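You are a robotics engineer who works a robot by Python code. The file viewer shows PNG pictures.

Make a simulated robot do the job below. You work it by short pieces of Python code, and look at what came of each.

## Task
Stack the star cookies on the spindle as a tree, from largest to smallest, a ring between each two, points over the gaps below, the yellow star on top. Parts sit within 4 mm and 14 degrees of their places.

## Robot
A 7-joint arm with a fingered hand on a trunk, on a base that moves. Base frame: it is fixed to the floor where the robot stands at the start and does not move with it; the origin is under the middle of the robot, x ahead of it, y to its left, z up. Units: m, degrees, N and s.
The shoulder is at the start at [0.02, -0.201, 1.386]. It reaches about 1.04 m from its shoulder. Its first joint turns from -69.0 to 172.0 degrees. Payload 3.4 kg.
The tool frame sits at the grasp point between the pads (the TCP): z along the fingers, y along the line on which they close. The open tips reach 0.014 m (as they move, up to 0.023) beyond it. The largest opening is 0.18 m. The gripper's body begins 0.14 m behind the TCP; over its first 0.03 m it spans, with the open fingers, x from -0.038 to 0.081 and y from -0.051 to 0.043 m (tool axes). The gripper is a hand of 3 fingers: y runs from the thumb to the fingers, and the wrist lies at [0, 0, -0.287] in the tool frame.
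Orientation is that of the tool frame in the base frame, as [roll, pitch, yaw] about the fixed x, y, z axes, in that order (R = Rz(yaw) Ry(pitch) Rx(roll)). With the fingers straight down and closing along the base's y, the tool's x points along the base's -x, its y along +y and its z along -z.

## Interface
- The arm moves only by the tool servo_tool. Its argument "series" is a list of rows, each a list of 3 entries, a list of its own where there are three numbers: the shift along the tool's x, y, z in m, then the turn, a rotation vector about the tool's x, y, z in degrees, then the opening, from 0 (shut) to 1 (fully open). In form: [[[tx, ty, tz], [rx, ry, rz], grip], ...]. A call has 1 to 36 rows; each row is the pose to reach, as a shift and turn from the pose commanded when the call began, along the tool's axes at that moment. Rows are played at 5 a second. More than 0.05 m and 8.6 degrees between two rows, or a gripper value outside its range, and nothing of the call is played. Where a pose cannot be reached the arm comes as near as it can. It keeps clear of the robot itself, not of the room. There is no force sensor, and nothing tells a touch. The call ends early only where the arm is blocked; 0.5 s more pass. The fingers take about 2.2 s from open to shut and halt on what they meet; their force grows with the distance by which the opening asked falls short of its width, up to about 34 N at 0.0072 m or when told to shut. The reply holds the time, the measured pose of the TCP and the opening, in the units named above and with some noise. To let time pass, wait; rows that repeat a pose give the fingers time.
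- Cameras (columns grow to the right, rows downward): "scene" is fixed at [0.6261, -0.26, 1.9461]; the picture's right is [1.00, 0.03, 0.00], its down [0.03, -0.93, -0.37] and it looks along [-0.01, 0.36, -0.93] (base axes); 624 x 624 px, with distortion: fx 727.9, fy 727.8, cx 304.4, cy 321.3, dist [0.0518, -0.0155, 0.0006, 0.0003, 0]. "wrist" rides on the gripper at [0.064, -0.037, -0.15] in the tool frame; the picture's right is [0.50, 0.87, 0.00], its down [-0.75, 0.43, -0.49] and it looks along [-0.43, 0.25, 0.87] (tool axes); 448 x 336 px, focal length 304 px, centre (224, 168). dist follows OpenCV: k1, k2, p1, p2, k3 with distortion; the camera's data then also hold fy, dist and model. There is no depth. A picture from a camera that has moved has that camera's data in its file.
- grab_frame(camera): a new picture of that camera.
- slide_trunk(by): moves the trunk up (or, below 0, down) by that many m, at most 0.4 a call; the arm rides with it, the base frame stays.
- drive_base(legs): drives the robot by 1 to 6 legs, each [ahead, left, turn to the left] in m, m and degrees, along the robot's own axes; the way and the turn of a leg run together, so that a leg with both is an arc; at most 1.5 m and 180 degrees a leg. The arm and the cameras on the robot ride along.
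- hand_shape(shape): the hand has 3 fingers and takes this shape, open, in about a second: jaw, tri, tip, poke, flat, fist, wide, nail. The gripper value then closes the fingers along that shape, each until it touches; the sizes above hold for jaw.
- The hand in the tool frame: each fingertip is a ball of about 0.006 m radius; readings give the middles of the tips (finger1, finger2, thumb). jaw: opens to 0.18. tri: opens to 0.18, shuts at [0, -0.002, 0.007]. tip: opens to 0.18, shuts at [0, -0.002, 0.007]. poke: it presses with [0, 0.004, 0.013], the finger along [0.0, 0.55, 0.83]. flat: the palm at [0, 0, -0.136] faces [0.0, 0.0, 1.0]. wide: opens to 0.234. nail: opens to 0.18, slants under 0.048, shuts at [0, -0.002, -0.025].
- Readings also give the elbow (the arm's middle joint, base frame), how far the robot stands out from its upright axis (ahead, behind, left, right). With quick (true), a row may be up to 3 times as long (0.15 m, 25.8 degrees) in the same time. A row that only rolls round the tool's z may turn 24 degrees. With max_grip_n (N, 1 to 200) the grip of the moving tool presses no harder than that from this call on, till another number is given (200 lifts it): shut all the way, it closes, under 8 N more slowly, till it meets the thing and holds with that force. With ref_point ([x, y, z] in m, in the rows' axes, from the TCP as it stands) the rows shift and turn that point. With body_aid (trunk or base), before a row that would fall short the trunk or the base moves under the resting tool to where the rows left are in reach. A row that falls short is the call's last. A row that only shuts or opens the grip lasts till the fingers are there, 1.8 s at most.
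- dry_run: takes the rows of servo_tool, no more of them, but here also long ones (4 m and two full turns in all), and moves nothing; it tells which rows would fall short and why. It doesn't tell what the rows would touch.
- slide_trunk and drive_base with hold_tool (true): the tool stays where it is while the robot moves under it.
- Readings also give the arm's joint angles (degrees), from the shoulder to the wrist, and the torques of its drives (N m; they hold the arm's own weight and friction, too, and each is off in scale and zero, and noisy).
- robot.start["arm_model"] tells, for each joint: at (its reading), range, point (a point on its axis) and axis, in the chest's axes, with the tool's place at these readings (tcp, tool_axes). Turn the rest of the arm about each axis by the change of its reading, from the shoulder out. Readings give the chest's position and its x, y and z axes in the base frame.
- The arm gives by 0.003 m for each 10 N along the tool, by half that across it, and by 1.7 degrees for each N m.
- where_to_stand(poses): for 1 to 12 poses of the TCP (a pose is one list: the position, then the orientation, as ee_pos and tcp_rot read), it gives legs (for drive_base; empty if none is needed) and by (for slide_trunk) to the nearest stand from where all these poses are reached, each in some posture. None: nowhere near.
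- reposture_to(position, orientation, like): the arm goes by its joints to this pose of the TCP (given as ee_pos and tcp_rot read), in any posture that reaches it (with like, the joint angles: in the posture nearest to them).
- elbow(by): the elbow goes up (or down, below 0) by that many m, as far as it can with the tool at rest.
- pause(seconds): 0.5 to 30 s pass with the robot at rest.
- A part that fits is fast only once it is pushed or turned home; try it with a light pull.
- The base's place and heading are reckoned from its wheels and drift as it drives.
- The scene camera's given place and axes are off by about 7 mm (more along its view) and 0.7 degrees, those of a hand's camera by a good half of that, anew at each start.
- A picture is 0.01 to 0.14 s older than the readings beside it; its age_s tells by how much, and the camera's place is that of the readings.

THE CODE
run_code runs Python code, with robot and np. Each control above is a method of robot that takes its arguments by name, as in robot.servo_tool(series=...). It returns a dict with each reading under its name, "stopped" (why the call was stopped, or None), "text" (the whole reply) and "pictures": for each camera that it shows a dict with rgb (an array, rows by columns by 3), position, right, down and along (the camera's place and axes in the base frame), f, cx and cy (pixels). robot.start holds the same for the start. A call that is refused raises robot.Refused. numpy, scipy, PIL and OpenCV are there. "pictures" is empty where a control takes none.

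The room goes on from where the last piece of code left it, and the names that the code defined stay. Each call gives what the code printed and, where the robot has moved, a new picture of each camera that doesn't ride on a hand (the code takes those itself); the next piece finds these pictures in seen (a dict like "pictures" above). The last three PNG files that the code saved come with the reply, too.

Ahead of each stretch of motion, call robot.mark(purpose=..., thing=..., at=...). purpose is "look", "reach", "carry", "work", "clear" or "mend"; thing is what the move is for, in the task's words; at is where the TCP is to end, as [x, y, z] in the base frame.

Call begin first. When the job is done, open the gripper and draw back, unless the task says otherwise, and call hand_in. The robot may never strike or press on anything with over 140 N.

Request:
begin()

```text
The code runs in /workdir/runs/start0.
clock: 0.0
ee_pos: [0.4125, -0.4428, 1.1282]
tcp_rot: [179.9, -0.1, 179.9]
finger_gap: 0.18
shape: jaw
fingertips: [[0.0832, 0.0475, 0.007], [-0.0829, 0.0472, 0.0071], [0.0003, -0.0958, 0.0068]]
joint angles: [-19.5, 104.7, 13.5, 104.1, -78.4, 80.3, 107.4]
joint torques: [14.12, 20.33, 12.58, -2.16, 0.65, 0.05, -0.22]
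elbow: [0.0849, -0.5717, 1.4719]
trunk travel left (down, up): [-0.491, 0.051]
robot x, y, heading: [-0.0007, 0.0001, -0.0]
stands out: [0.505, 0.256, 0.238, 0.655]
chest position: [0.0025, -0.0098, 1.3855]
chest axes: [[1.0, 0.0, -0.0032], [0.0, 1.0, 0.0061], [0.0032, -0.0061, 1.0]]
at 0 s; pictures: scene
```

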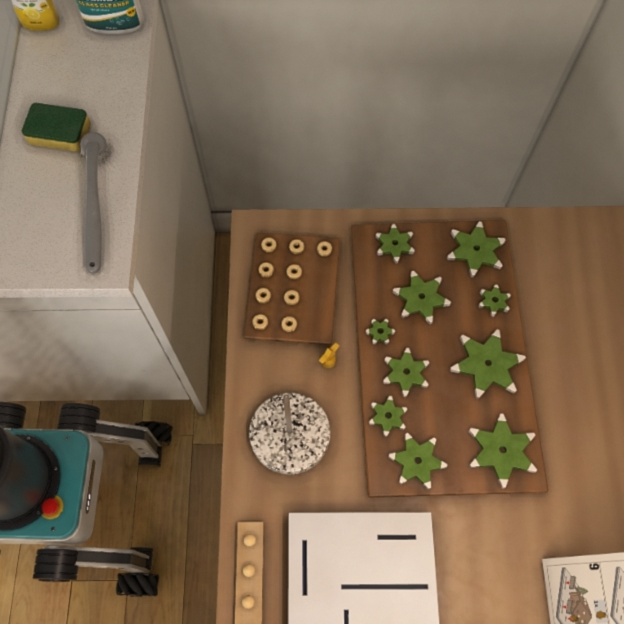

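```python
import numpy as np, cv2
from PIL import Image
print({k:(v if k!='pictures' else list(v)) for k,v in robot.start.items()})
p=robot.start['pictures']['scene']
print({k:v for k,v in p.items() if k!='rgb'})
im=p['rgb']
Image.fromarray(im[200:520,220:560]).resize((1360,1280),Image.BICUBIC).save('a.png')
w=robot.grab_frame(camera='wrist')
print(w['text'])
pw=w['pictures']['wrist']
print({k:v for k,v in pw.items() if k!='rgb'})
Image.fromarray(pw['rgb']).resize((1344,1008),Image.BICUBIC).save('b.png')
```

```text
{'stopped': None, 'text': 'clock: 0.0\nee_pos: [0.4125, -0.4428, 1.1282]\ntcp_rot: [179.9, -0.1, 179.9]\nfinger_gap: 0.18\nshape: jaw\nfingertips: [[0.0832, 0.0475, 0.007], [-0.0829, 0.0472, 0.0071], [0.0003, -0.0958, 0.0068]]\njoint angles: [-19.5, 104.7, 13.5, 104.1, -78.4, 80.3, 107.4]\njoint torques: [14.12, 20.33, 12.58, -2.16, 0.65, 0.05, -0.22]\nelbow: [0.0849, -0.5717, 1.4719]\ntrunk travel left (down, up): [-0.491, 0.051]\nrobot x, y, heading: [-0.0007, 0.0001, -0.0]\nstands out: [0.505, 0.256, 0.238, 0.655]\nchest position: [0.0025, -0.0098, 1.3855]\nchest axes: [[1.0, 0.0, -0.0032], [0.0, 1.0, 0.0061], [0.0032, -0.0061, 1.0]]', 'clock': 0.0, 'ee_pos': [0.4125, -0.4428, 1.1282], 'tcp_rot': [179.9, -0.1, 179.9], 'finger_gap': 0.18, 'shape': 'jaw', 'fingertips': [[0.0832, 0.0475, 0.007], [-0.0829, 0.0472, 0.0071], [0.0003, -0.0958, 0.0068]], 'joint angles': [-19.5, 104.7, 13.5, 104.1, -78.4, 80.3, 107.4], 'joint torques': [14.12, 20.33, 12.58, -2.16, 0.65, 0.05, -0.22], 'elbow': [0.0849, -0.5717, 1.4719], 'trunk travel left (down, up)': [-0.491, 0.051], 'robot x, y, heading': [-0.0007, 0.0001, -0.0], 'stands out': [0.505, 0.256, 0.238, 0.655], 'chest position': [0.0025, -0.0098, 1.3855], 'chest axes': [[1.0, 0.0, -0.0032], [0.0, 1.0, 0.0061], [0.0032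, -0.0061, 1.0]], 'pictures': ['scene', 'wrist'], 'arm_model': {'at': [-19.54, 104.66, 13.46, 104.08, -78.39, 80.31, 107.36], 'range': [[-66.0, 170.0], [-23.0, 147.0], [-147.0, 147.0], [2.0, 144.0], [-164.0, 164.0], [-115.0, 115.0], [-172.0, 172.0]], 'point': [[0.0177, -0.1176, 0.0013], [0.0177, -0.1925, 0.0018], [0.0274, -0.304, 0.03], [0.0819, -0.5624, 0.0922], [0.1993, -0.5589, 0.0799], [0.4071, -0.4251, 0.0386], [0.4073, -0.4257, -0.0164]], 'axis': [[0.0, -1.0, 0.0061], [-0.943, 0.002, 0.3329], [0.0842, -0.966, 0.2445], [0.0937, 0.2519, 0.9632], [0.9417, 0.2915, -0.1679], [-0.2976, 0.9546, -0.0118], [0.0039, -0.0112, -0.9999]], 'slides': [False, False, False, False, False, False, False], 'tcp': [0.4082, -0.4283, -0.2486], 'tool_axes': [[-1.0, 0.0008, -0.0039], [0.0009, 0.9999, -0.0112], [0.0039, -0.0112, -0.9999]]}}
{'position': array([ 0.6261, -0.26  ,  1.9461]), 'right': array([0.9994, 0.0343, 0.    ]), 'down': array([ 0.0319, -0.9304, -0.3653]), 'along': array([-0.0125,  0.365 , -0.9309]), 'f': 727.9, 'cx': 304.4, 'cy': 321.3, 'fy': 727.8, 'dist': array([ 0.0518, -0.0155,  0.0006,  0.0003,  0.    ]), 'model': 'radial', 'age_s': 0.1}
taken
{'position': array([ 0.3476, -0.4799,  1.2785]), 'right': array([-5.004e-01,  8.658e-01,  5.000e-04]), 'down': array([0.754 , 0.4354, 0.4919]), 'along': array([ 0.4256,  0.2465, -0.8707]), 'f': 304.0, 'cx': 224.0, 'cy': 168.0, 'age_s': 0.041}
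at 0 s; pictures: a.png, b.png
```

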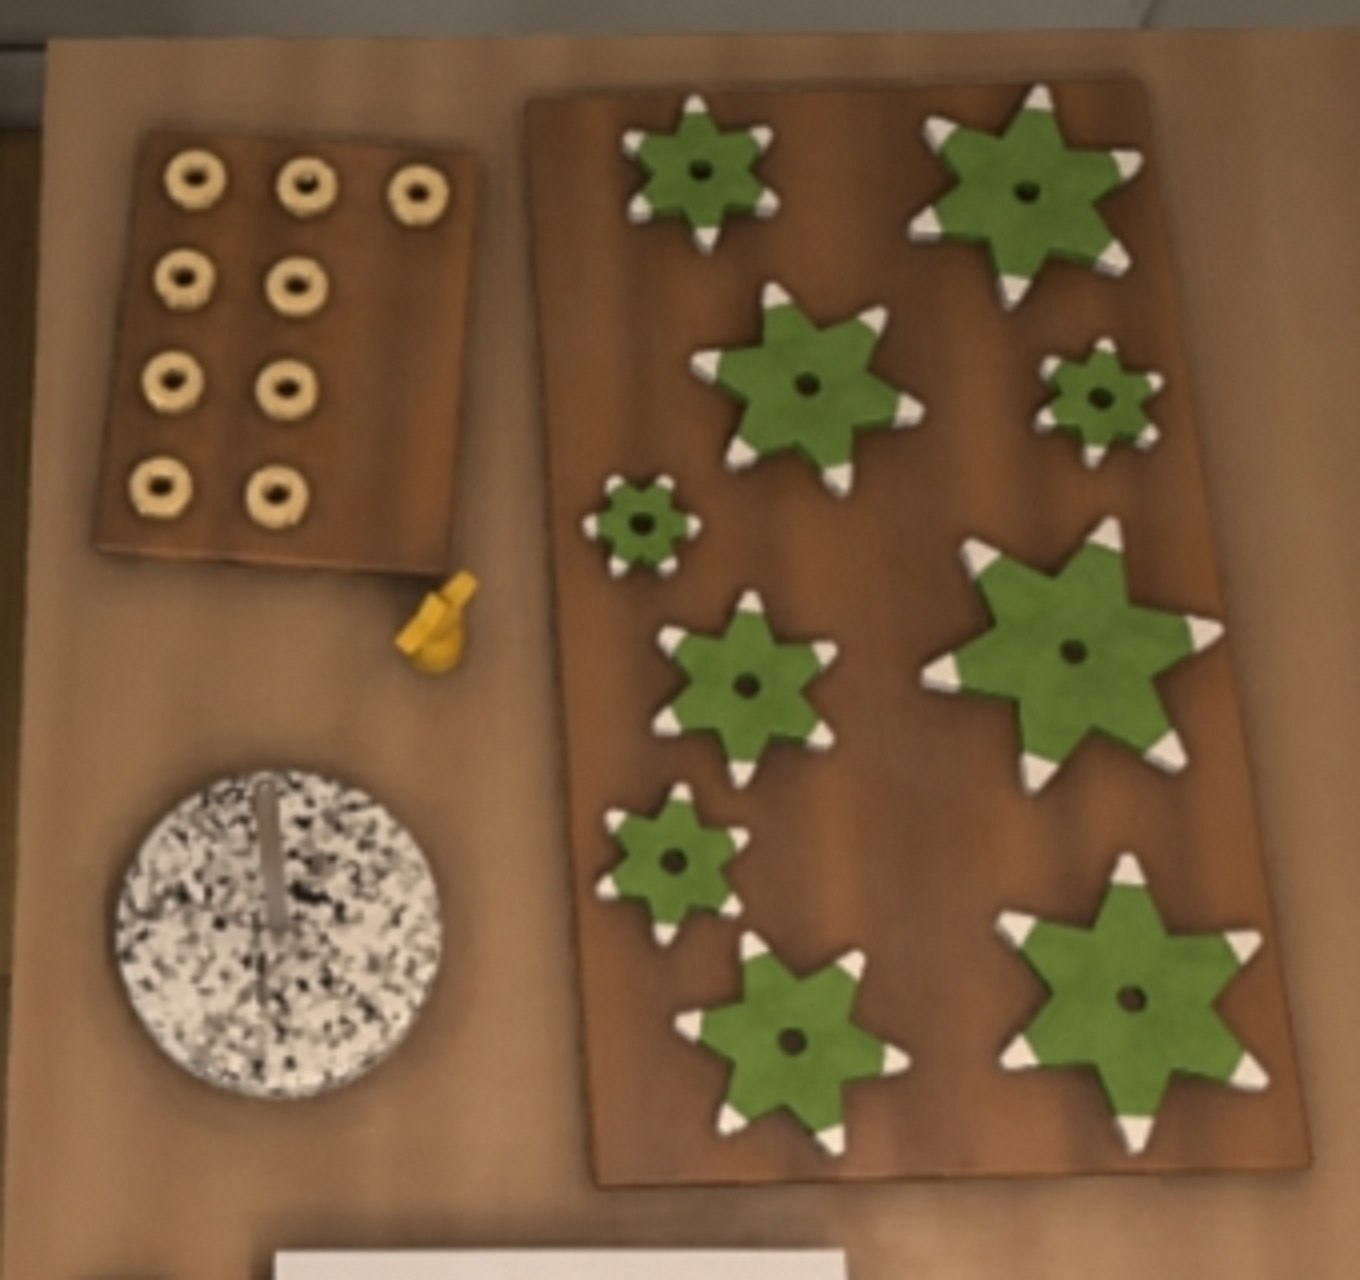

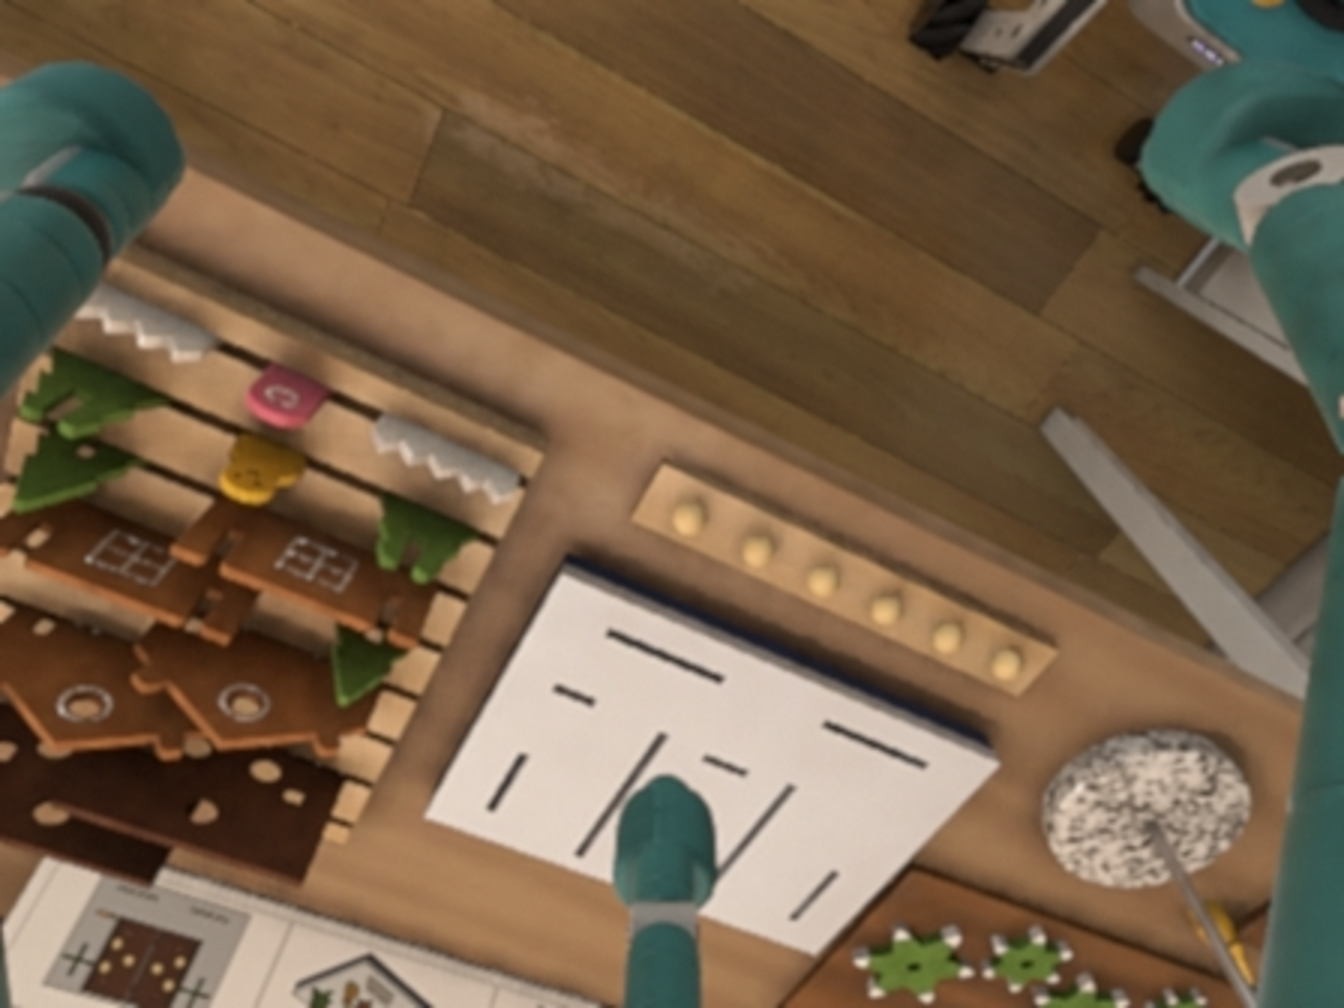

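```python
from scipy.spatial.transform import Rotation as Rot
from scipy.optimize import least_squares
def Rcam(c): 
    M=np.array([c['right'],c['down'],c['along']],float)
    u,s,vt=np.linalg.svd(M); return u@vt
def Kof(c): return np.array([[c['f'],0,c['cx']],[0,c.get('fy',c['f']),c['cy']],[0,0,1.]])
def ray(c,uv):
    uv=np.array(uv,float).reshape(-1,1,2)
    n=cv2.undistortPoints(uv,Kof(c),np.array(c.get('dist',np.zeros(5)),float)).reshape(-1,2)
    d=np.c_[n,np.ones(len(n))]@Rcam(c)
    return d/np.linalg.norm(d,axis=1,keepdims=True)
def onz(c,uv,z):
    d=ray(c,uv); o=np.array(c['position'])
    return o+d*((z-o[2])/d[:,2])[:,None]
def proj(c,P):
    P=np.array(P,float).reshape(-1,3)
    Q=(P-np.array(c['position']))@Rcam(c).T
    uv,_=cv2.projectPoints(Q,np.zeros(3),np.zeros(3),Kof(c),np.array(c.get('dist',np.zeros(5)),float))
    return uv.reshape(-1,2)
def tri(obs):
    A=np.zeros((3,3));b=np.zeros(3)
    for c,uv in obs:
        d=ray(c,uv)[0];M=np.eye(3)-np.outer(d,d);A+=M;b+=M@np.array(c['position'])
    P=np.linalg.solve(A,b)
    return P,[np.round(proj(c,P)[0]-uv,1) for c,uv in obs]
def avg(cam,n=8):
    fr=[robot.grab_frame(camera=cam)['pictures'][cam] for i in range(n)]
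    c=dict(fr[0]); c['rgb']=np.mean([f['rgb'].astype(float) for f in fr],0)
    for k in ['position','right','down','along']: c[k]=np.mean([f[k] for f in fr],0)
    return c
def crop(c,x0,y0,x1,y1,s,name,gain=1.0):
    a=np.clip(c['rgb'][y0:y1,x0:x1]*gain,0,255).astype(np.uint8)
    Image.fromarray(a).resize(((x1-x0)*s,(y1-y0)*s),Image.BICUBIC).save(name)
S0=avg('scene',10); W0=avg('wrist',6)
A=lambda x,y:(220+(x+.5)/4-.5,200+(y+.5)/4-.5)
B=lambda x,y:((x+.5)/3-.5,(y+.5)/3-.5)
for n,a,b in [('spindle base',A(278,935),B(1153,825)),('star',A(792,1041),B(913,966)),('star2',A(673,861),B(1026,964)),('white corner',(289,513),B(999,764)),('white corner2',(431.5,513),B(815,955)),('board corner',A(595,1186),B(915,867)),('peg',(250,540),B(1008,661)),('peg',(249,570),B(947,636)),('peg',(248,602),B(886,608)),('pegboard',(237,522),B(1058,652))]:
    print(n,tri([(S0,a),(W0,b)]))
print(robot.grab_frame(camera='scene').keys())
crop(S0,235,320,365,490,8,'a.png',1.2)
crop(W0,330,225,448,336,10,'b.png',1.2)
crop(S0,0,0,624,624,2,'c.png',1.3)
```

```text
spindle base (array([ 0.58782877, -0.01954148,  0.89728627]), [array([-5.3, -3.8]), array([-5.6,  1.1])])
star (array([ 0.77766676, -0.04901277,  0.88722215]), [array([-4. , -4.1]), array([-3.9,  0.5])])
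star2 (array([0.73492235, 0.01484829, 0.88917943]), [array([-3.9, -3.5]), array([-3.8,  0.5])])
white corner (array([ 0.59376111, -0.13186348,  0.89780248]), [array([-4.5, -4.1]), array([-5.,  1.])])
white corner2 (array([ 0.79358819, -0.12253547,  0.89473848]), [array([-4.5, -5.4]), array([-4.6,  0.6])])
board corner (array([ 0.70616927, -0.10073527,  0.87683733]), [array([-4.6, -4.9]), array([-4.8,  0.7])])
peg (array([ 0.53954564, -0.1682001 ,  0.88679546]), [array([-5.3, -4.6]), array([-6. ,  1.4])])
peg (array([ 0.54168454, -0.20756863,  0.88716859]), [array([-4.7, -4.5]), array([-5.5,  1.2])])
peg (array([ 0.54305823, -0.24744149,  0.88741911]), [array([-4.7, -5.1]), array([-5.7,  1.2])])
pegboard (array([ 0.52079203, -0.14583088,  0.88485475]), [array([-4.5, -3.5]), array([-5. ,  1.2])])
dict_keys(['stopped', 'text', 'taken', 'pictures'])
at 0 s; pictures: a.png, b.png, c.png
```

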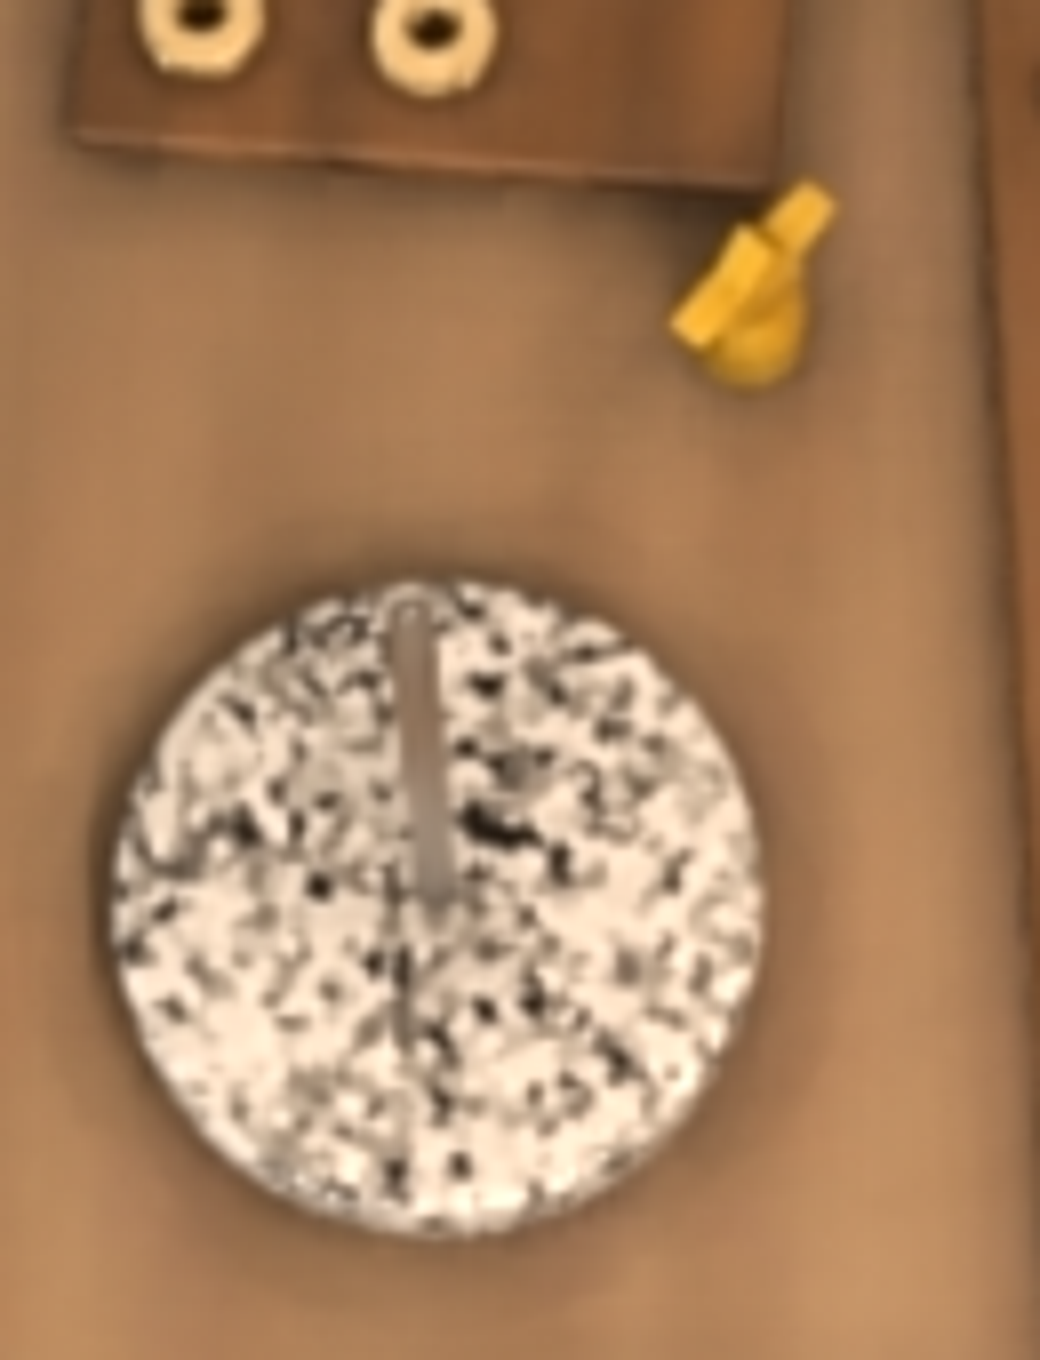

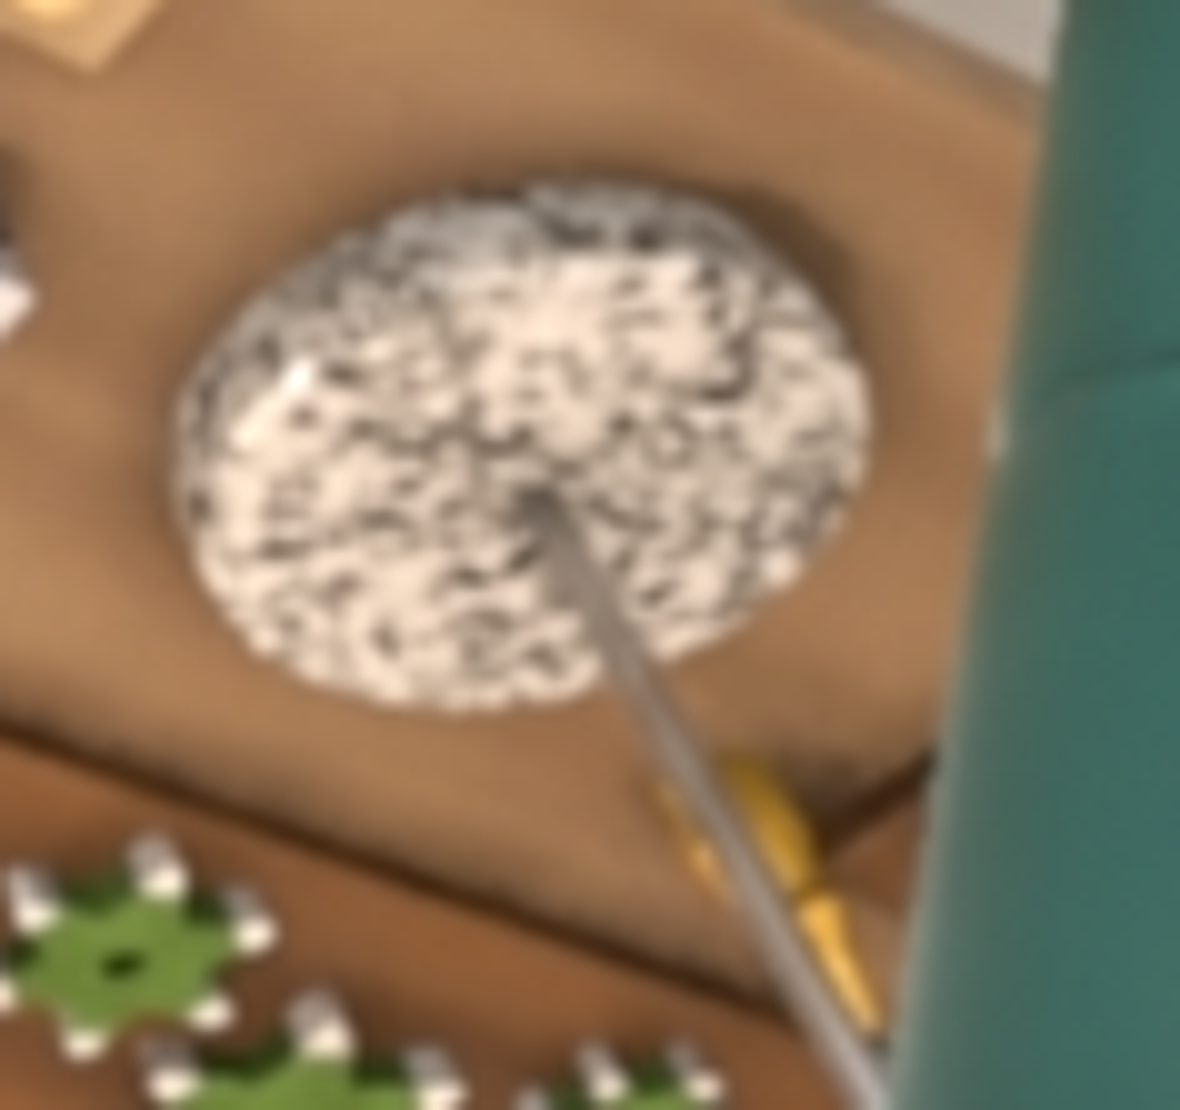

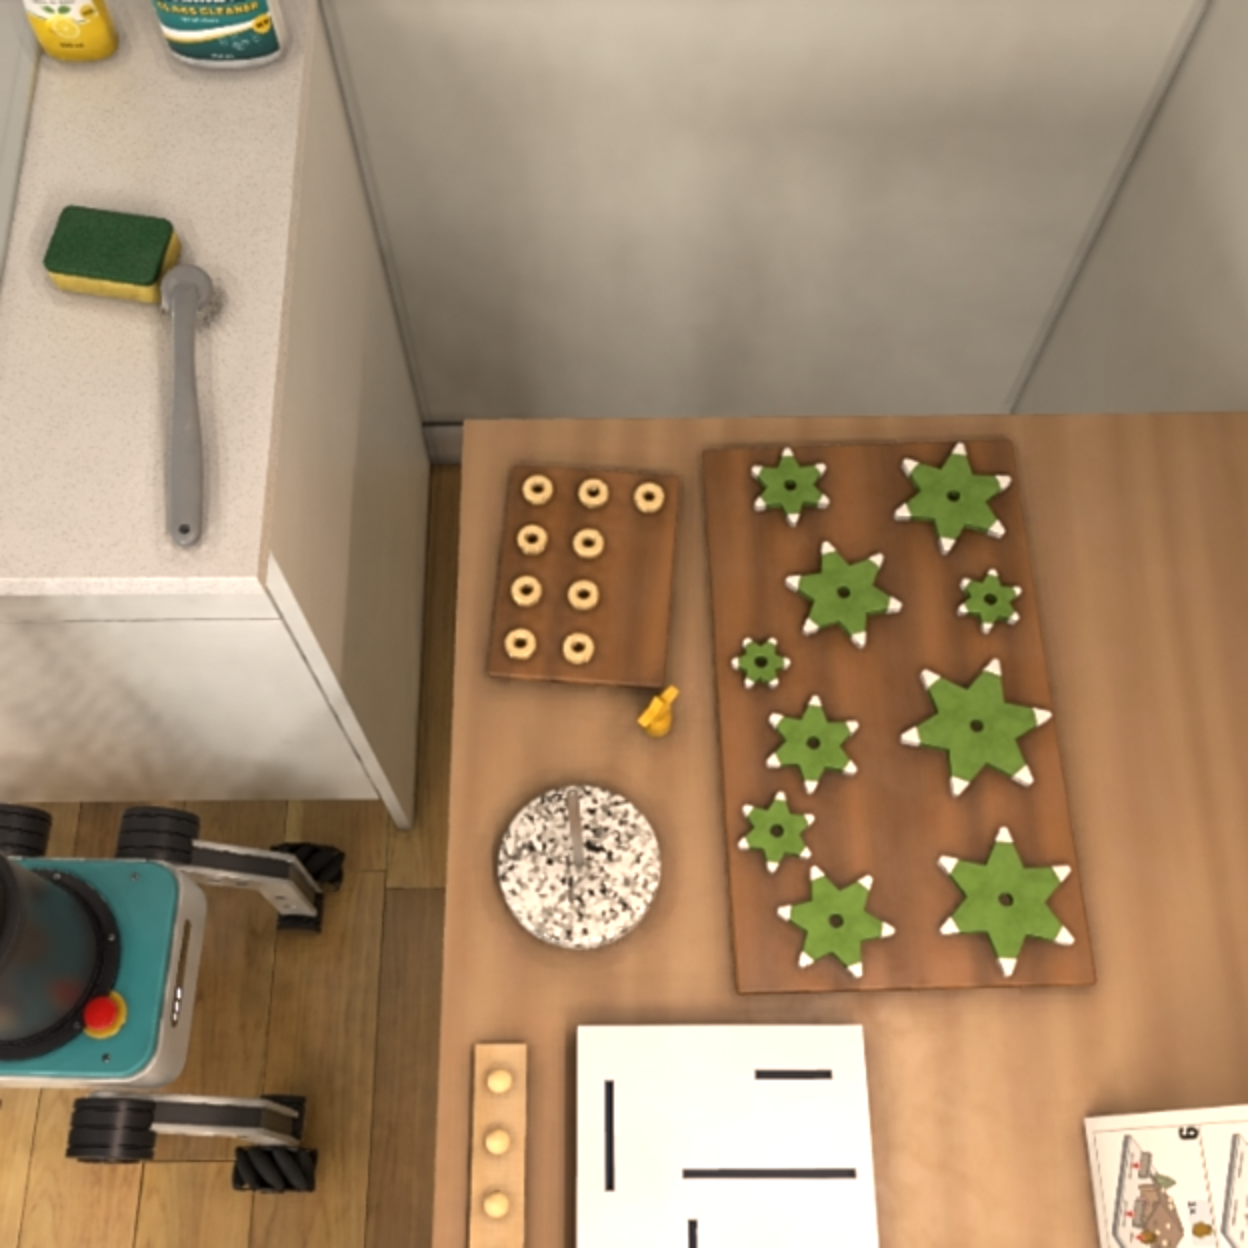

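```python
np.set_printoptions(precision=4,suppress=True,linewidth=160)
star_px={'a':(700,171),'b':(1027,191),'c':(807,384),'d':(1100,398),'e':(642,523),'f':(1073,651),'g':(747,685),'h':(673,861),'i':(792,1041),'j':(1131,998)}
ring_px=[(195,178),(306,184),(418,193),(184,277),(297,285),(173,380),(287,388),(161,486),(276,494)]
for k,v in star_px.items(): print(k,onz(S0,A(*v),0.887)[0])
for v in ring_px: print(onz(S0,A(*v),0.887)[0])
print('spindle',onz(S0,(289.4,433),0.895),'topper',onz(S0,(328.5,362),0.87))
C=lambda x,y:((x+.5)/2-.5,(y+.5)/2-.5)
print('table edge',onz(S0,[C(464,421),C(433,1240),C(1240,412)],0.868))
print('wheels',onz(S0,[C(344,865),C(318,1170),C(275,1192),C(310,843),C(160,806),C(110,1163)],0.06))
print('counter foot',onz(S0,[C(410,828),C(378,798),C(0,798),C(430,465)],0.0))
for z in (0.85,0.9,0.95): print('counter top',onz(S0,[C(263,580),C(0,580)],z))
print('table foot',onz(W0,[B(1045,425),B(1065,410),B(1270,620)],0.03), onz(W0,[B(1140,272)],0.0))
print('wheel from wrist',onz(W0,[B(935,55)],0.05))
poses=[[0.915,0.30,0.89,180,0,180],[0.93,-0.03,0.89,180,0,180],[0.545,0.30,0.89,180,0,180],[0.59,-0.02,1.13,180,0,180],[0.59,-0.02,0.96,180,0,180],[0.59,-0.02,1.17,180,0,180]]
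print(robot.where_to_stand(poses=poses)['text'])
```

```text
a [0.7541 0.2985 0.887 ]
b [0.8862 0.2937 0.887 ]
c [0.7954 0.2053 0.887 ]
d [0.9102 0.2032 0.887 ]
e [0.73   0.1442 0.887 ]
f [0.8936 0.0977 0.887 ]
g [0.7696 0.0797 0.887 ]
h [0.7409 0.0103 0.887 ]
i [ 0.7833 -0.0547  0.887 ]
j [ 0.9065 -0.0344  0.887 ]
[0.5485 0.2884 0.887 ]
[0.5938 0.2872 0.887 ]
[0.6395 0.2847 0.887 ]
[0.5464 0.2437 0.887 ]
[0.592  0.2417 0.887 ]
[0.5445 0.1985 0.887 ]
[0.5898 0.1966 0.887 ]
[0.5423 0.1532 0.887 ]
[0.5873 0.1514 0.887 ]
spindle [[ 0.5961 -0.0238  0.895 ]] topper [[0.6514 0.0954 0.87  ]]
table edge [[ 0.482   0.3601  0.868 ]
 [ 0.5067 -0.277   0.868 ]
 [ 1.1334  0.3893  0.868 ]]
wheels [[ 0.2642  0.1557  0.06  ]
 [ 0.272  -0.2166  0.06  ]
 [ 0.2233 -0.2426  0.06  ]
 [ 0.2165  0.1835  0.06  ]
 [ 0.013   0.2273  0.06  ]
 [ 0.0208 -0.2153  0.06  ]]
counter foot [[ 0.3372  0.2228  0.    ]
 [ 0.2897  0.2634  0.    ]
 [-0.2247  0.2475  0.    ]
 [ 0.3201  0.782  -0.    ]]
counter top [[0.3255 0.2157 0.85  ]
 [0.1125 0.2082 0.85  ]]
counter top [[0.3392 0.194  0.9   ]
 [0.1359 0.1868 0.9   ]]
counter top [[0.3529 0.1723 0.95  ]
 [0.1594 0.1655 0.95  ]]
table foot [[0.56   0.2874 0.03  ]
 [0.5264 0.2967 0.03  ]
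 [0.6459 0.8611 0.03  ]] [[0.3178 0.2628 0.    ]]
wheel from wrist [[ 0.2481 -0.1705  0.05  ]]
legs: [[0.3, 0.0, 0.0], [0.0, 0.0, 15.0]]
by: -0.4
at 0 s; pictures: scene
```

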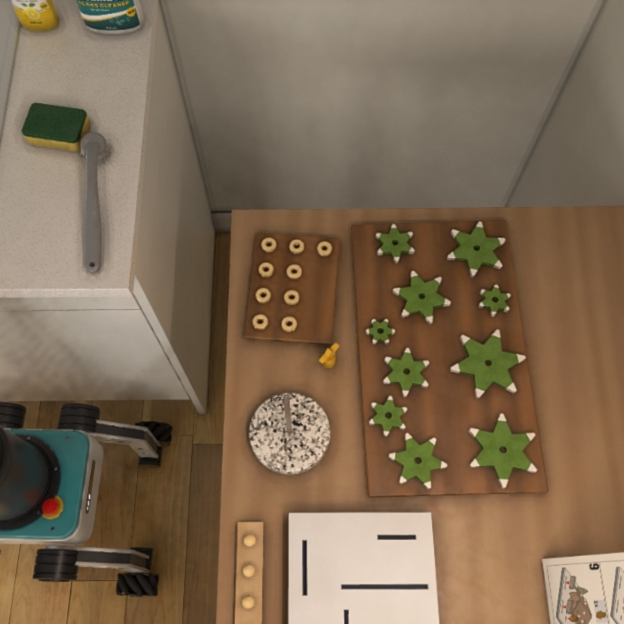

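```python
am=robot.start['arm_model']
Q0=np.array(am['at']);PT=np.array(am['point']);AX=np.array(am['axis']);AX/=np.linalg.norm(AX,axis=1,keepdims=True)
RNG=np.array(am['range']);T0=np.array(am['tcp']);RT0=np.array(am['tool_axes']).T
def rod(a,t):
    K=np.array([[0,-a[2],a[1]],[a[2],0,-a[0]],[-a[1],a[0],0]]);return np.eye(3)+np.sin(t)*K+(1-np.cos(t))*K@K
def fk(q):
    R=np.eye(3);t=np.zeros(3);pts=[];axs=[]
    for i in range(7):
        pts.append(R@PT[i]+t);axs.append(R@AX[i])
        Ri=rod(AX[i],np.radians(q[i]-Q0[i]));t=R@(PT[i]-Ri@PT[i])+t;R=R@Ri
    return R@T0+t,R@RT0,np.array(pts),np.array(axs)
def ik(q,p,Rt,it=60,k=0.3):
    q=np.array(q,float);mid=RNG.mean(1);half=(RNG[:,1]-RNG[:,0])/2
    for n in range(it):
        P,R,pts,axs=fk(q)
        e=np.r_[p-P,Rot.from_matrix(Rt@R.T).as_rotvec()*0.3]
        J=np.r_[np.cross(axs,P-pts).T,axs.T*0.3]
        Jp=J.T@np.linalg.inv(J@J.T+1e-4*np.eye(6))
        g=-((q-mid)/half)**7*k*(n<it-10)
        dq=Jp@e+(np.eye(7)-Jp@J)@g
        dq*=min(1,0.3/np.abs(dq).max())
        q=np.clip(q+np.degrees(dq),RNG[:,0],RNG[:,1])
    P,R,pts,axs=fk(q)
    return q,np.linalg.norm(p-P)+0.3*np.linalg.norm(Rot.from_matrix(Rt@R.T).as_rotvec()),pts
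def Rdown(yaw): return Rot.from_euler('xyz',[180,0,yaw],degrees=True).as_matrix()
print(fk(Q0)[2])
print('upper',np.linalg.norm(PT[3]-PT[1]),'fore',np.linalg.norm(PT[5]-PT[3]))
tg=[[0.885,0.295,0.885],[0.91,0.205,0.885],[0.905,-0.03,0.885],[0.545,0.29,0.885],[0.592,-0.02,1.16],[0.592,-0.02,0.96]]
def evalstand(x,y,h,dz,yaw=180,verbose=False):
    Rb=Rot.from_euler('z',h,degrees=True).as_matrix();c=np.array([x,y,0])+Rb@np.array([0.0025,-0.0098,1.3855+dz])
    worst=1e9;out=[]
    for t in tg:
        q,e,pts=ik(Q0,Rb.T@(np.array(t)-c),Rb.T@Rdown(yaw+h),it=40)
        m=np.minimum(q-RNG[:,0],RNG[:,1]-q)[:6]; m[3]=min(q[3]-15,144-q[3])
        s=m.min() if e<0.002 else -e*1000
        worst=min(worst,s)
        if verbose: print(t,q.round(0),round(e,4),'elbow',(Rb@pts[3]+c).round(2))
    return worst
res=[]
for x in (0.2,0.25,0.3):
  for y in (-0.06,-0.03):
    for h in (0,20,40,60):
      for dz in (0,-0.08,-0.16):
        res.append((round(evalstand(x,y,h,dz),1),x,y,h,dz))
res.sort(reverse=True)
for r in res[:25]: print(r)
```

```text
[[ 0.0177 -0.1176  0.0013]
 [ 0.0177 -0.1925  0.0018]
 [ 0.0274 -0.304   0.03  ]
 [ 0.0819 -0.5624  0.0922]
 [ 0.1993 -0.5589  0.0799]
 [ 0.4071 -0.4251  0.0386]
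 [ 0.4073 -0.4257 -0.0164]]
upper 0.3861603423449902 fore 0.3570424204488873
(np.float64(-16.7), 0.2, -0.06, 60, -0.16)
(np.float64(-46.3), 0.25, -0.06, 60, -0.16)
(np.float64(-57.6), 0.2, -0.03, 60, -0.16)
(np.float64(-72.2), 0.25, -0.03, 60, -0.16)
(np.float64(-82.9), 0.2, -0.03, 60, -0.08)
(np.float64(-92.8), 0.25, -0.03, 60, -0.08)
(np.float64(-111.3), 0.3, -0.06, 60, -0.16)
(np.float64(-127.0), 0.25, -0.06, 60, -0.08)
(np.float64(-129.6), 0.2, -0.06, 60, -0.08)
(np.float64(-146.9), 0.3, -0.03, 60, -0.16)
(np.float64(-150.2), 0.3, -0.03, 60, -0.08)
(np.float64(-179.5), 0.3, -0.06, 60, -0.08)
(np.float64(-212.3), 0.25, -0.03, 60, 0)
(np.float64(-217.4), 0.2, -0.03, 60, 0)
(np.float64(-239.6), 0.25, -0.06, 60, 0)
(np.float64(-242.1), 0.25, -0.03, 40, -0.16)
(np.float64(-258.7), 0.3, -0.03, 60, 0)
(np.float64(-258.8), 0.2, -0.06, 60, 0)
(np.float64(-259.6), 0.3, -0.03, 40, -0.16)
(np.float64(-283.3), 0.2, -0.03, 40, -0.16)
(np.float64(-285.0), 0.3, -0.06, 60, 0)
(np.float64(-289.6), 0.25, -0.06, 40, -0.16)
(np.float64(-306.8), 0.3, -0.06, 40, -0.16)
(np.float64(-314.5), 0.25, -0.03, 40, -0.08)
(np.float64(-319.0), 0.3, -0.03, 40, -0.08)
at 0 s; pictures: none, as the robot has not moved
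```

```python
evalstand(0.25,-0.05,20,0,verbose=True);print()
evalstand(0.25,-0.05,20,-0.16,verbose=True);print()
evalstand(0.2,-0.06,60,-0.16,verbose=True);print()
evalstand(0.3,0,15,-0.4,verbose=True)
```

```text
[0.885, 0.295, 0.885] [-66. 147.  42.  60. -51.  48. 132.] 0.6543 elbow [ 0.7  -0.31  1.5 ]
[0.91, 0.205, 0.885] [-66. 147.  38.  60. -48.  47. 124.] 0.5541 elbow [ 0.7  -0.31  1.5 ]
[0.905, -0.03, 0.885] [-66. 147.  25.  71. -45.  41. 109.] 0.2671 elbow [ 0.7  -0.31  1.5 ]
[0.545, 0.29, 0.885] [-66. 147.  61. 102. -93.  58. 172.] 0.5451 elbow [ 0.7  -0.3   1.51]
[0.592, -0.02, 1.16] [-43. 146.  46. 127. -64.  59. 160.] 0.0 elbow [ 0.63 -0.33  1.62]
[0.592, -0.02, 0.96] [-66. 147.  45. 122. -95.  51. 172.] 0.0975 elbow [ 0.7 -0.3  1.5]

[0.885, 0.295, 0.885] [-66. 147.  51.  57. -53.  64. 132.] 0.5452 elbow [ 0.7  -0.3   1.35]
[0.91, 0.205, 0.885] [-66. 147.  48.  57. -53.  65. 125.] 0.4294 elbow [ 0.7  -0.3   1.35]
[0.905, -0.03, 0.885] [-66. 147.  38.  73. -55.  60. 115.] 0.0588 elbow [ 0.7  -0.31  1.34]
[0.545, 0.29, 0.885] [-66. 147.  63. 100. -76.  59. 172.] 0.4226 elbow [ 0.7  -0.3   1.35]
[0.592, -0.02, 1.16] [-27. 144.  50. 118. -44.  76. 148.] 0.0 elbow [ 0.56 -0.37  1.51]
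[0.592, -0.02, 0.96] [-49. 147.  46. 127. -70.  57. 165.] 0.0013 elbow [ 0.65 -0.32  1.43]

[0.885, 0.295, 0.885] [-66. 144.  18.  56. -34.  60.  82.] 0.0167 elbow [0.72 0.01 1.33]
[0.91, 0.205, 0.885] [-58. 135.  12.  67. -40.  57.  79.] 0.0 elbow [ 0.74 -0.06  1.35]
[0.905, -0.03, 0.885] [-29.  81.  30.  87. -98.  90.  83.] 0.0 elbow [ 0.72 -0.33  1.18]
[0.545, 0.29, 0.885] [-63. 147.  43. 102. -70.  56. 144.] 0.0067 elbow [0.7  0.03 1.36]
[0.592, -0.02, 1.16] [ 31. 126. -10. 130. -50.  88. 116.] 0.0 elbow [ 0.61 -0.38  1.44]
[0.592, -0.02, 0.96] [-37.  78.  46. 142. -89. 103. 134.] 0.0 elbow [ 0.71 -0.35  1.17]

[0.885, 0.295, 0.885] [-66. 147.  70.  58. -59.  88. 140.] 0.4554 elbow [ 0.72 -0.29  1.12]
[0.91, 0.205, 0.885] [-65. 147.  69.  58. -61.  90. 133.] 0.331 elbow [ 0.72 -0.29  1.12]
[0.905, -0.03, 0.885] [-50. 146.  50.  77. -55.  85. 120.] 0.0 elbow [ 0.68 -0.31  1.19]
[0.545, 0.29, 0.885] [-44. 147.  71. 102. -45.  68. 172.] 0.3805 elbow [ 0.65 -0.3   1.23]
[0.592, -0.02, 1.16] [-11. 147.  56.  93. -27. 106. 140.] 0.0092 elbow [ 0.5  -0.35  1.32]
[0.592, -0.02, 0.96] [-15. 142.  48. 123. -37.  79. 147.] 0.0 elbow [ 0.53 -0.37  1.29]
at 0 s; pictures: none, as the robot has not moved
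```

```python
QS=np.array([90,40,-80,90,-80,80,100.])
def evalstand(x,y,h,dz,yaw=180,verbose=False):
    Rb=Rot.from_euler('z',h,degrees=True).as_matrix();c=np.array([x,y,0])+Rb@np.array([0.0025,-0.0098,1.3855+dz])
    worst=1e9
    for t in tg:
        q,e,pts=ik(QS,Rb.T@(np.array(t)-c),Rb.T@Rdown(yaw+h),it=40)
        m=np.minimum(q-RNG[:,0],RNG[:,1]-q)[:6]; m[3]=min(q[3]-15,144-q[3])
        s=m.min() if e<0.002 else -e*1000
        worst=min(worst,s)
        if verbose: print(t,q.round(0),round(e,4),'elbow',(Rb@pts[3]+c).round(2))
    return worst
res=[]
for x in (0.15,0.2,0.25,0.3):
  for y in (-0.06,-0.02):
    for h in (0,20,40,60,80):
      for dz in (0,-0.08,-0.16):
        res.append((float(round(evalstand(x,y,h,dz),1)),x,y,h,dz))
res.sort(reverse=True)
for r in res[:40]: print(r)
evalstand(*res[0][1:],verbose=True)
```

```text
(10.5, 0.2, -0.02, 40, -0.08)
(9.7, 0.2, -0.02, 40, -0.16)
(8.2, 0.15, -0.02, 60, -0.08)
(8.0, 0.15, -0.02, 60, 0)
(7.7, 0.25, -0.06, 40, -0.08)
(7.2, 0.15, -0.06, 60, -0.08)
(6.9, 0.25, -0.06, 40, -0.16)
(5.8, 0.25, -0.06, 40, 0)
(4.2, 0.15, -0.06, 80, -0.08)
(4.0, 0.15, -0.06, 80, 0)
(3.6, 0.25, -0.02, 40, -0.08)
(3.5, 0.25, -0.02, 40, 0)
(3.4, 0.2, -0.06, 60, -0.08)
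(3.3, 0.2, -0.06, 60, 0)
(3.3, 0.15, -0.02, 80, -0.08)
(3.1, 0.15, -0.06, 80, -0.16)
(2.7, 0.25, -0.02, 40, -0.16)
(2.0, 0.3, -0.06, 40, 0)
(1.2, 0.15, -0.02, 80, 0)
(0.7, 0.15, -0.06, 60, 0)
(0.5, 0.2, -0.02, 60, -0.08)
(0.5, 0.2, -0.06, 40, -0.16)
(0.5, 0.15, -0.02, 80, -0.16)
(0.4, 0.2, -0.02, 60, 0)
(0.0, 0.15, -0.02, 60, -0.16)
(-2.6, 0.3, -0.06, 40, -0.08)
(-3.8, 0.2, -0.02, 40, 0)
(-3.9, 0.3, -0.02, 20, 0)
(-7.5, 0.3, -0.06, 40, -0.16)
(-26.5, 0.3, -0.02, 20, -0.08)
(-27.5, 0.2, -0.06, 60, -0.16)
(-30.3, 0.3, -0.02, 40, -0.08)
(-30.3, 0.25, -0.02, 20, -0.16)
(-32.1, 0.3, -0.02, 40, 0)
(-36.0, 0.25, -0.06, 60, 0)
(-38.4, 0.3, -0.06, 20, -0.08)
(-39.9, 0.25, -0.06, 60, -0.08)
(-42.4, 0.3, -0.02, 40, -0.16)
(-43.8, 0.2, -0.06, 80, 0)
(-48.7, 0.25, -0.06, 60, -0.16)
[0.885, 0.295, 0.885] [ 79.  18. -91.  28. -91.  79. 100.] 0.0 elbow [0.69 0.01 1.24]
[0.91, 0.205, 0.885] [ 79.  33. -91.  44. -91.  78. 101.] 0.0 elbow [ 0.72 -0.09  1.24]
[0.905, -0.03, 0.885] [ 74.  66. -88.  74. -92.  76.  98.] 0.0 elbow [ 0.7  -0.31  1.26]
[0.545, 0.29, 0.885] [  75.   24.  -90.   93. -104.   85.  160.] 0.0 elbow [ 0.7  -0.03  1.21]
[0.592, -0.02, 1.16] [ 122.   74. -101.  130.  -70.  100.  147.] 0.0 elbow [ 0.67 -0.36  1.38]
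[0.592, -0.02, 0.96] [ 79.  76. -89. 134. -99.  84. 148.] 0.0 elbow [ 0.67 -0.37  1.29]
at 0 s; pictures: none, as the robot has not moved
```

```python
def clearance(x,y,h):
    Rb=Rot.from_euler('z',h,degrees=True).as_matrix()[:2,:2]
    out=np.array([[0.275,0.15],[0.27,0.215],[0.19,0.22],[0.12,0.22],[0.06,0.24],[-0.06,0.24],[-0.26,0.22],[0.275,0],[0.275,-0.22]])@Rb.T+[x,y]
    d1=np.hypot(np.maximum(out[:,0]-0.345,0),np.maximum(0.235-out[:,1],0)).min()
    d2=(np.hypot(out[:,0]-0.55,out[:,1]-0.31)-0.035).min()
    return min(d1,d2)
res=[]
for x in (0.24,0.27,0.3):
  for y in (-0.19,-0.16,-0.13,-0.1):
    for h in (35,45,55,65):
      c=clearance(x,y,h)
      if c<0.03: continue
      for dz in (-0.06,-0.12):
        res.append((float(round(evalstand(x,y,h,dz,yaw=180),1)),x,y,h,dz,float(round(c,3))))
res.sort(reverse=True)
for r in res[:16]: print(r)
evalstand(*res[0][1:5],verbose=True)
# stars: fit six white tips
def star_tips(c,cen,zt,rmax=0.066):
    s=0.0004;g=np.arange(-rmax,rmax,s);X,Y=np.meshgrid(g,g)
    uv=proj(c,np.c_[X.ravel()+cen[0],Y.ravel()+cen[1],np.full(X.size,zt)]).astype(np.float32)
    return cv2.remap(c['rgb'].astype(np.float32),uv[:,0].reshape(X.shape),uv[:,1].reshape(X.shape),cv2.INTER_CUBIC),X,Y
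from scipy import ndimage as ndi
ST={}
for k,v in star_px.items():
    cen=onz(S0,A(*v),0.887)[0]
    I,X,Y=star_tips(S0,cen,0.887)
    green=(I[...,1]>I[...,0]*1.02)
    white=I[...,2]>130
    lab,n=ndi.label(ndi.binary_closing(green|white,iterations=2)); R=np.hypot(X,Y)
    l=np.bincount(lab[(R<0.012)&(lab>0)]).argmax(); m=ndi.binary_fill_holes(lab==l)
    lw,nw=ndi.label(white&m); 
    tips=np.array([[X[lw==i].mean(),Y[lw==i].mean(),(lw==i).sum()] for i in range(1,nw+1) if (lw==i).sum()>20])
    rr=np.hypot(tips[:,0],tips[:,1]); tips=tips[np.abs(rr-np.median(rr))<0.004]
    c0=tips[:,:2].mean(0); d=tips[:,:2]-c0
    ang=np.degrees(np.angle(np.exp(6j*np.arctan2(d[:,1],d[:,0])).mean())/6)
    def edge(a):
        r=np.arange(0.007,0.064,0.0002);vals=ndi.map_coordinates(m.astype(float),[(c0[1]+r*np.sin(a)+0.066)/0.0004,(c0[0]+r*np.cos(a)+0.066)/0.0004],order=1)
        return r[np.argmax(vals<0.5)]
    ro=np.median([edge(np.radians(ang+60*i)) for i in range(6)]);ri=np.median([edge(np.radians(ang+30+60*i)) for i in range(6)])
    ST[k]=dict(c=cen[:2]+c0,ang=ang,ro=ro,ri=ri,rt=np.hypot(*d.T).mean(),tips=d)
    print(k,len(tips),ST[k]['c'],c0,'ang %.1f ro %.4f ri %.4f rt %.4f'%(ang,ro,ri,ST[k]['rt']))
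order=sorted(ST,key=lambda k:-ST[k]['rt']);print(order)
```

```text
(11.1, 0.3, -0.19, 55, -0.12, 0.081)
(10.3, 0.27, -0.16, 55, -0.06, 0.051)
(9.9, 0.24, -0.19, 65, -0.12, 0.089)
(8.9, 0.27, -0.16, 55, -0.12, 0.051)
(8.9, 0.27, -0.19, 65, -0.06, 0.089)
(8.0, 0.3, -0.16, 55, -0.06, 0.051)
(7.5, 0.24, -0.16, 65, -0.06, 0.059)
(7.3, 0.27, -0.19, 65, -0.12, 0.089)
(6.7, 0.3, -0.19, 65, -0.06, 0.089)
(6.5, 0.3, -0.16, 55, -0.12, 0.051)
(6.3, 0.3, -0.19, 55, -0.06, 0.081)
(5.9, 0.24, -0.16, 65, -0.12, 0.059)
(5.2, 0.3, -0.19, 65, -0.12, 0.089)
(5.0, 0.24, -0.19, 65, -0.06, 0.089)
(4.7, 0.27, -0.16, 65, -0.06, 0.059)
(4.4, 0.24, -0.16, 55, -0.12, 0.051)
[0.885, 0.295, 0.885] [ 83.  19. -92.  29. -89.  82. 100.] 0.0 elbow [ 0.77 -0.04  1.22]
[0.91, 0.205, 0.885] [ 83.  36. -93.  53. -90.  81. 106.] 0.0 elbow [ 0.83 -0.14  1.23]
[0.905, -0.03, 0.885] [ 78.  72. -89.  93. -94.  80. 111.] 0.0 elbow [ 0.85 -0.38  1.24]
[0.545, 0.29, 0.885] [ 85.  12. -97.  74. -92.  81. 152.] 0.0 elbow [ 0.74 -0.01  1.23]
[0.592, -0.02, 1.16] [ 136.   52. -112.  126.  -59.   87.  158.] 0.0 elbow [ 0.82 -0.3   1.45]
[0.592, -0.02, 0.96] [ 92.  54. -96. 133. -92.  86. 169.] 0.0 elbow [ 0.86 -0.25  1.27]
a 4 [0.7542 0.2991] [0.0001 0.0006] ang -25.4 ro 0.0265 ri 0.0211 rt 0.0301
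b 2 [0.8618 0.264 ] [-0.0244 -0.0297] ang 21.1 ro 0.0070 ri 0.0070 rt 0.0218
c 4 [0.7953 0.2048] [-0.0001 -0.0005] ang -12.8 ro 0.0456 ri 0.0262 rt 0.0405
d 4 [0.9    0.2042] [-0.0102  0.001 ] ang -8.2 ro 0.0192 ri 0.0143 rt 0.0205
e 6 [0.7297 0.1439] [-0.0003 -0.0003] ang 2.4 ro 0.0220 ri 0.0142 rt 0.0199
f 5 [0.8868 0.1052] [-0.0068  0.0075] ang 11.5 ro 0.0456 ri 0.0375 rt 0.0493
g 6 [0.769  0.0792] [-0.0005 -0.0005] ang 26.5 ro 0.0380 ri 0.0221 rt 0.0338
h 6 [0.7408 0.01  ] [-0.0001 -0.0003] ang 23.2 ro 0.0301 ri 0.0182 rt 0.0268
i 6 [ 0.7832 -0.0548] [-0.0001 -0.0001] ang -8.1 ro 0.0422 ri 0.0233 rt 0.0371
j 6 [ 0.9066 -0.0346] [ 0.0001 -0.0002] ang 27.6 ro 0.0541 ri 0.0293 rt 0.0475
['f', 'j', 'c', 'i', 'g', 'a', 'h', 'b', 'd', 'e']
at 0 s; pictures: none, as the robot has not moved
```

```python
def white_blobs(c,thr=125):
    b=c['rgb'][...,2]
    lab,n=ndi.label(b>thr);out=[]
    for i,sl in enumerate(ndi.find_objects(lab),1):
        m=lab==i
        if 3<=m.sum()<=3000:
            m2=ndi.binary_dilation(m);w=np.clip(b-70,0,None)*m2
            yy,xx=np.nonzero(m2);out.append([np.average(xx,weights=w[yy,xx]),np.average(yy,weights=w[yy,xx]),m.sum()])
    return np.array(out)
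wb=white_blobs(S0)
WP=onz(S0,wb[:,:2],0.887)[:,:2]
r0={'a':.03,'b':.043,'c':.04,'d':.023,'e':.02,'f':.051,'g':.034,'h':.027,'i':.037,'j':.0475}
for k,v in star_px.items():
    cen=onz(S0,A(*v),0.887)[0][:2]
    d=WP-cen;r=np.hypot(*d.T);sel=np.abs(r-r0[k])<0.003
    t=WP[sel];c0=t.mean(0);d=t-c0
    ang=np.degrees(np.angle(np.exp(6j*np.arctan2(d[:,1],d[:,0])).mean())/6)
    ST[k]=dict(c=c0,ang=ang,rt=np.hypot(*d.T).mean(),px=wb[sel,:2],tips=t)
    I,X,Y=star_tips(S0,c0,0.887)
    def prof(a,ch):
        r=np.arange(0.007,0.064,0.0002);return r,ndi.map_coordinates(ch,[(r*np.sin(a)+0.066)/0.0004,(r*np.cos(a)+0.066)/0.0004],order=1)
    gg=(I[...,1]-I[...,0])/(I[...,1]+I[...,0])
    ri=[];ro=[]
    for i in range(6):
        r,vv=prof(np.radians(ang+30+60*i),gg);ri.append(r[np.argmax(vv<-0.04)])
        r,vv=prof(np.radians(ang+60*i),I[...,2]);ro.append(r[(vv>110)&(r<ST[k]['rt']+0.009)].max())
    ST[k]['ri']=np.median(ri);ST[k]['ro']=np.median(ro)
    print(k,sel.sum(),c0,c0-cen,'ang %.1f rt %.4f ro %.4f ri %.4f'%(ang,ST[k]['rt'],ST[k]['ro'],ST[k]['ri']),np.array(ri))
order=sorted(ST,key=lambda k:-ST[k]['rt']);print(order,[round(ST[k]['rt'],4) for k in order])
crop(S0,440,320,540,500,8,'a.png',1.2)
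crop(S0,240,225,420,350,8,'b.png',1.2)
```

```text
a 6 [0.7543 0.2989] [0.0002 0.0004] ang -25.5 rt 0.0302 ro 0.0339 ri 0.0219 [0.021  0.0202 0.0204 0.0228 0.0232 0.0228]
b 6 [0.886  0.2931] [-0.0003 -0.0006] ang 20.5 rt 0.0439 ro 0.0498 ri 0.0290 [0.0278 0.028  0.0298 0.0304 0.0306 0.0282]
c 6 [0.7954 0.2047] [-0.     -0.0006] ang -12.6 rt 0.0405 ro 0.0460 ri 0.0268 [0.0258 0.026  0.0264 0.0278 0.028  0.0272]
d 6 [0.91   0.2027] [-0.0002 -0.0005] ang 21.8 rt 0.0235 ro 0.0262 ri 0.0177 [0.0168 0.017  0.0184 0.0188 0.0186 0.0168]
e 6 [0.7297 0.1438] [-0.0003 -0.0004] ang 2.3 rt 0.0199 ro 0.0223 ri 0.0150 [0.0146 0.015  0.015  0.0158 0.0164 0.0148]
f 6 [0.8934 0.0975] [-0.0002 -0.0003] ang 11.4 rt 0.0507 ro 0.0578 ri 0.0321 [0.0312 0.032  0.0322 0.0324 0.0326 0.0316]
g 6 [0.769  0.0791] [-0.0005 -0.0006] ang 26.5 rt 0.0338 ro 0.0384 ri 0.0227 [0.0224 0.0222 0.023  0.023  0.0234 0.0218]
h 6 [0.7408 0.0099] [-0.0001 -0.0004] ang 23.2 rt 0.0268 ro 0.0304 ri 0.0189 [0.0182 0.0188 0.019  0.0192 0.0194 0.0184]
i 6 [ 0.7832 -0.0549] [-0.0001 -0.0001] ang -8.1 rt 0.0371 ro 0.0424 ri 0.0241 [0.0234 0.024  0.0242 0.0248 0.0248 0.0238]
j 6 [ 0.9066 -0.0347] [ 0.0001 -0.0003] ang 27.6 rt 0.0475 ro 0.0542 ri 0.0301 [0.0294 0.03   0.0306 0.0308 0.0302 0.0292]
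['f', 'j', 'b', 'c', 'i', 'g', 'a', 'h', 'd', 'e'] [np.float64(0.0507), np.float64(0.0475), np.float64(0.0439), np.float64(0.0405), np.float64(0.0371), np.float64(0.0338), np.float64(0.0302), np.float64(0.0268), np.float64(0.0235), np.float64(0.0199)]
at 0 s; pictures: a.png, b.png
```

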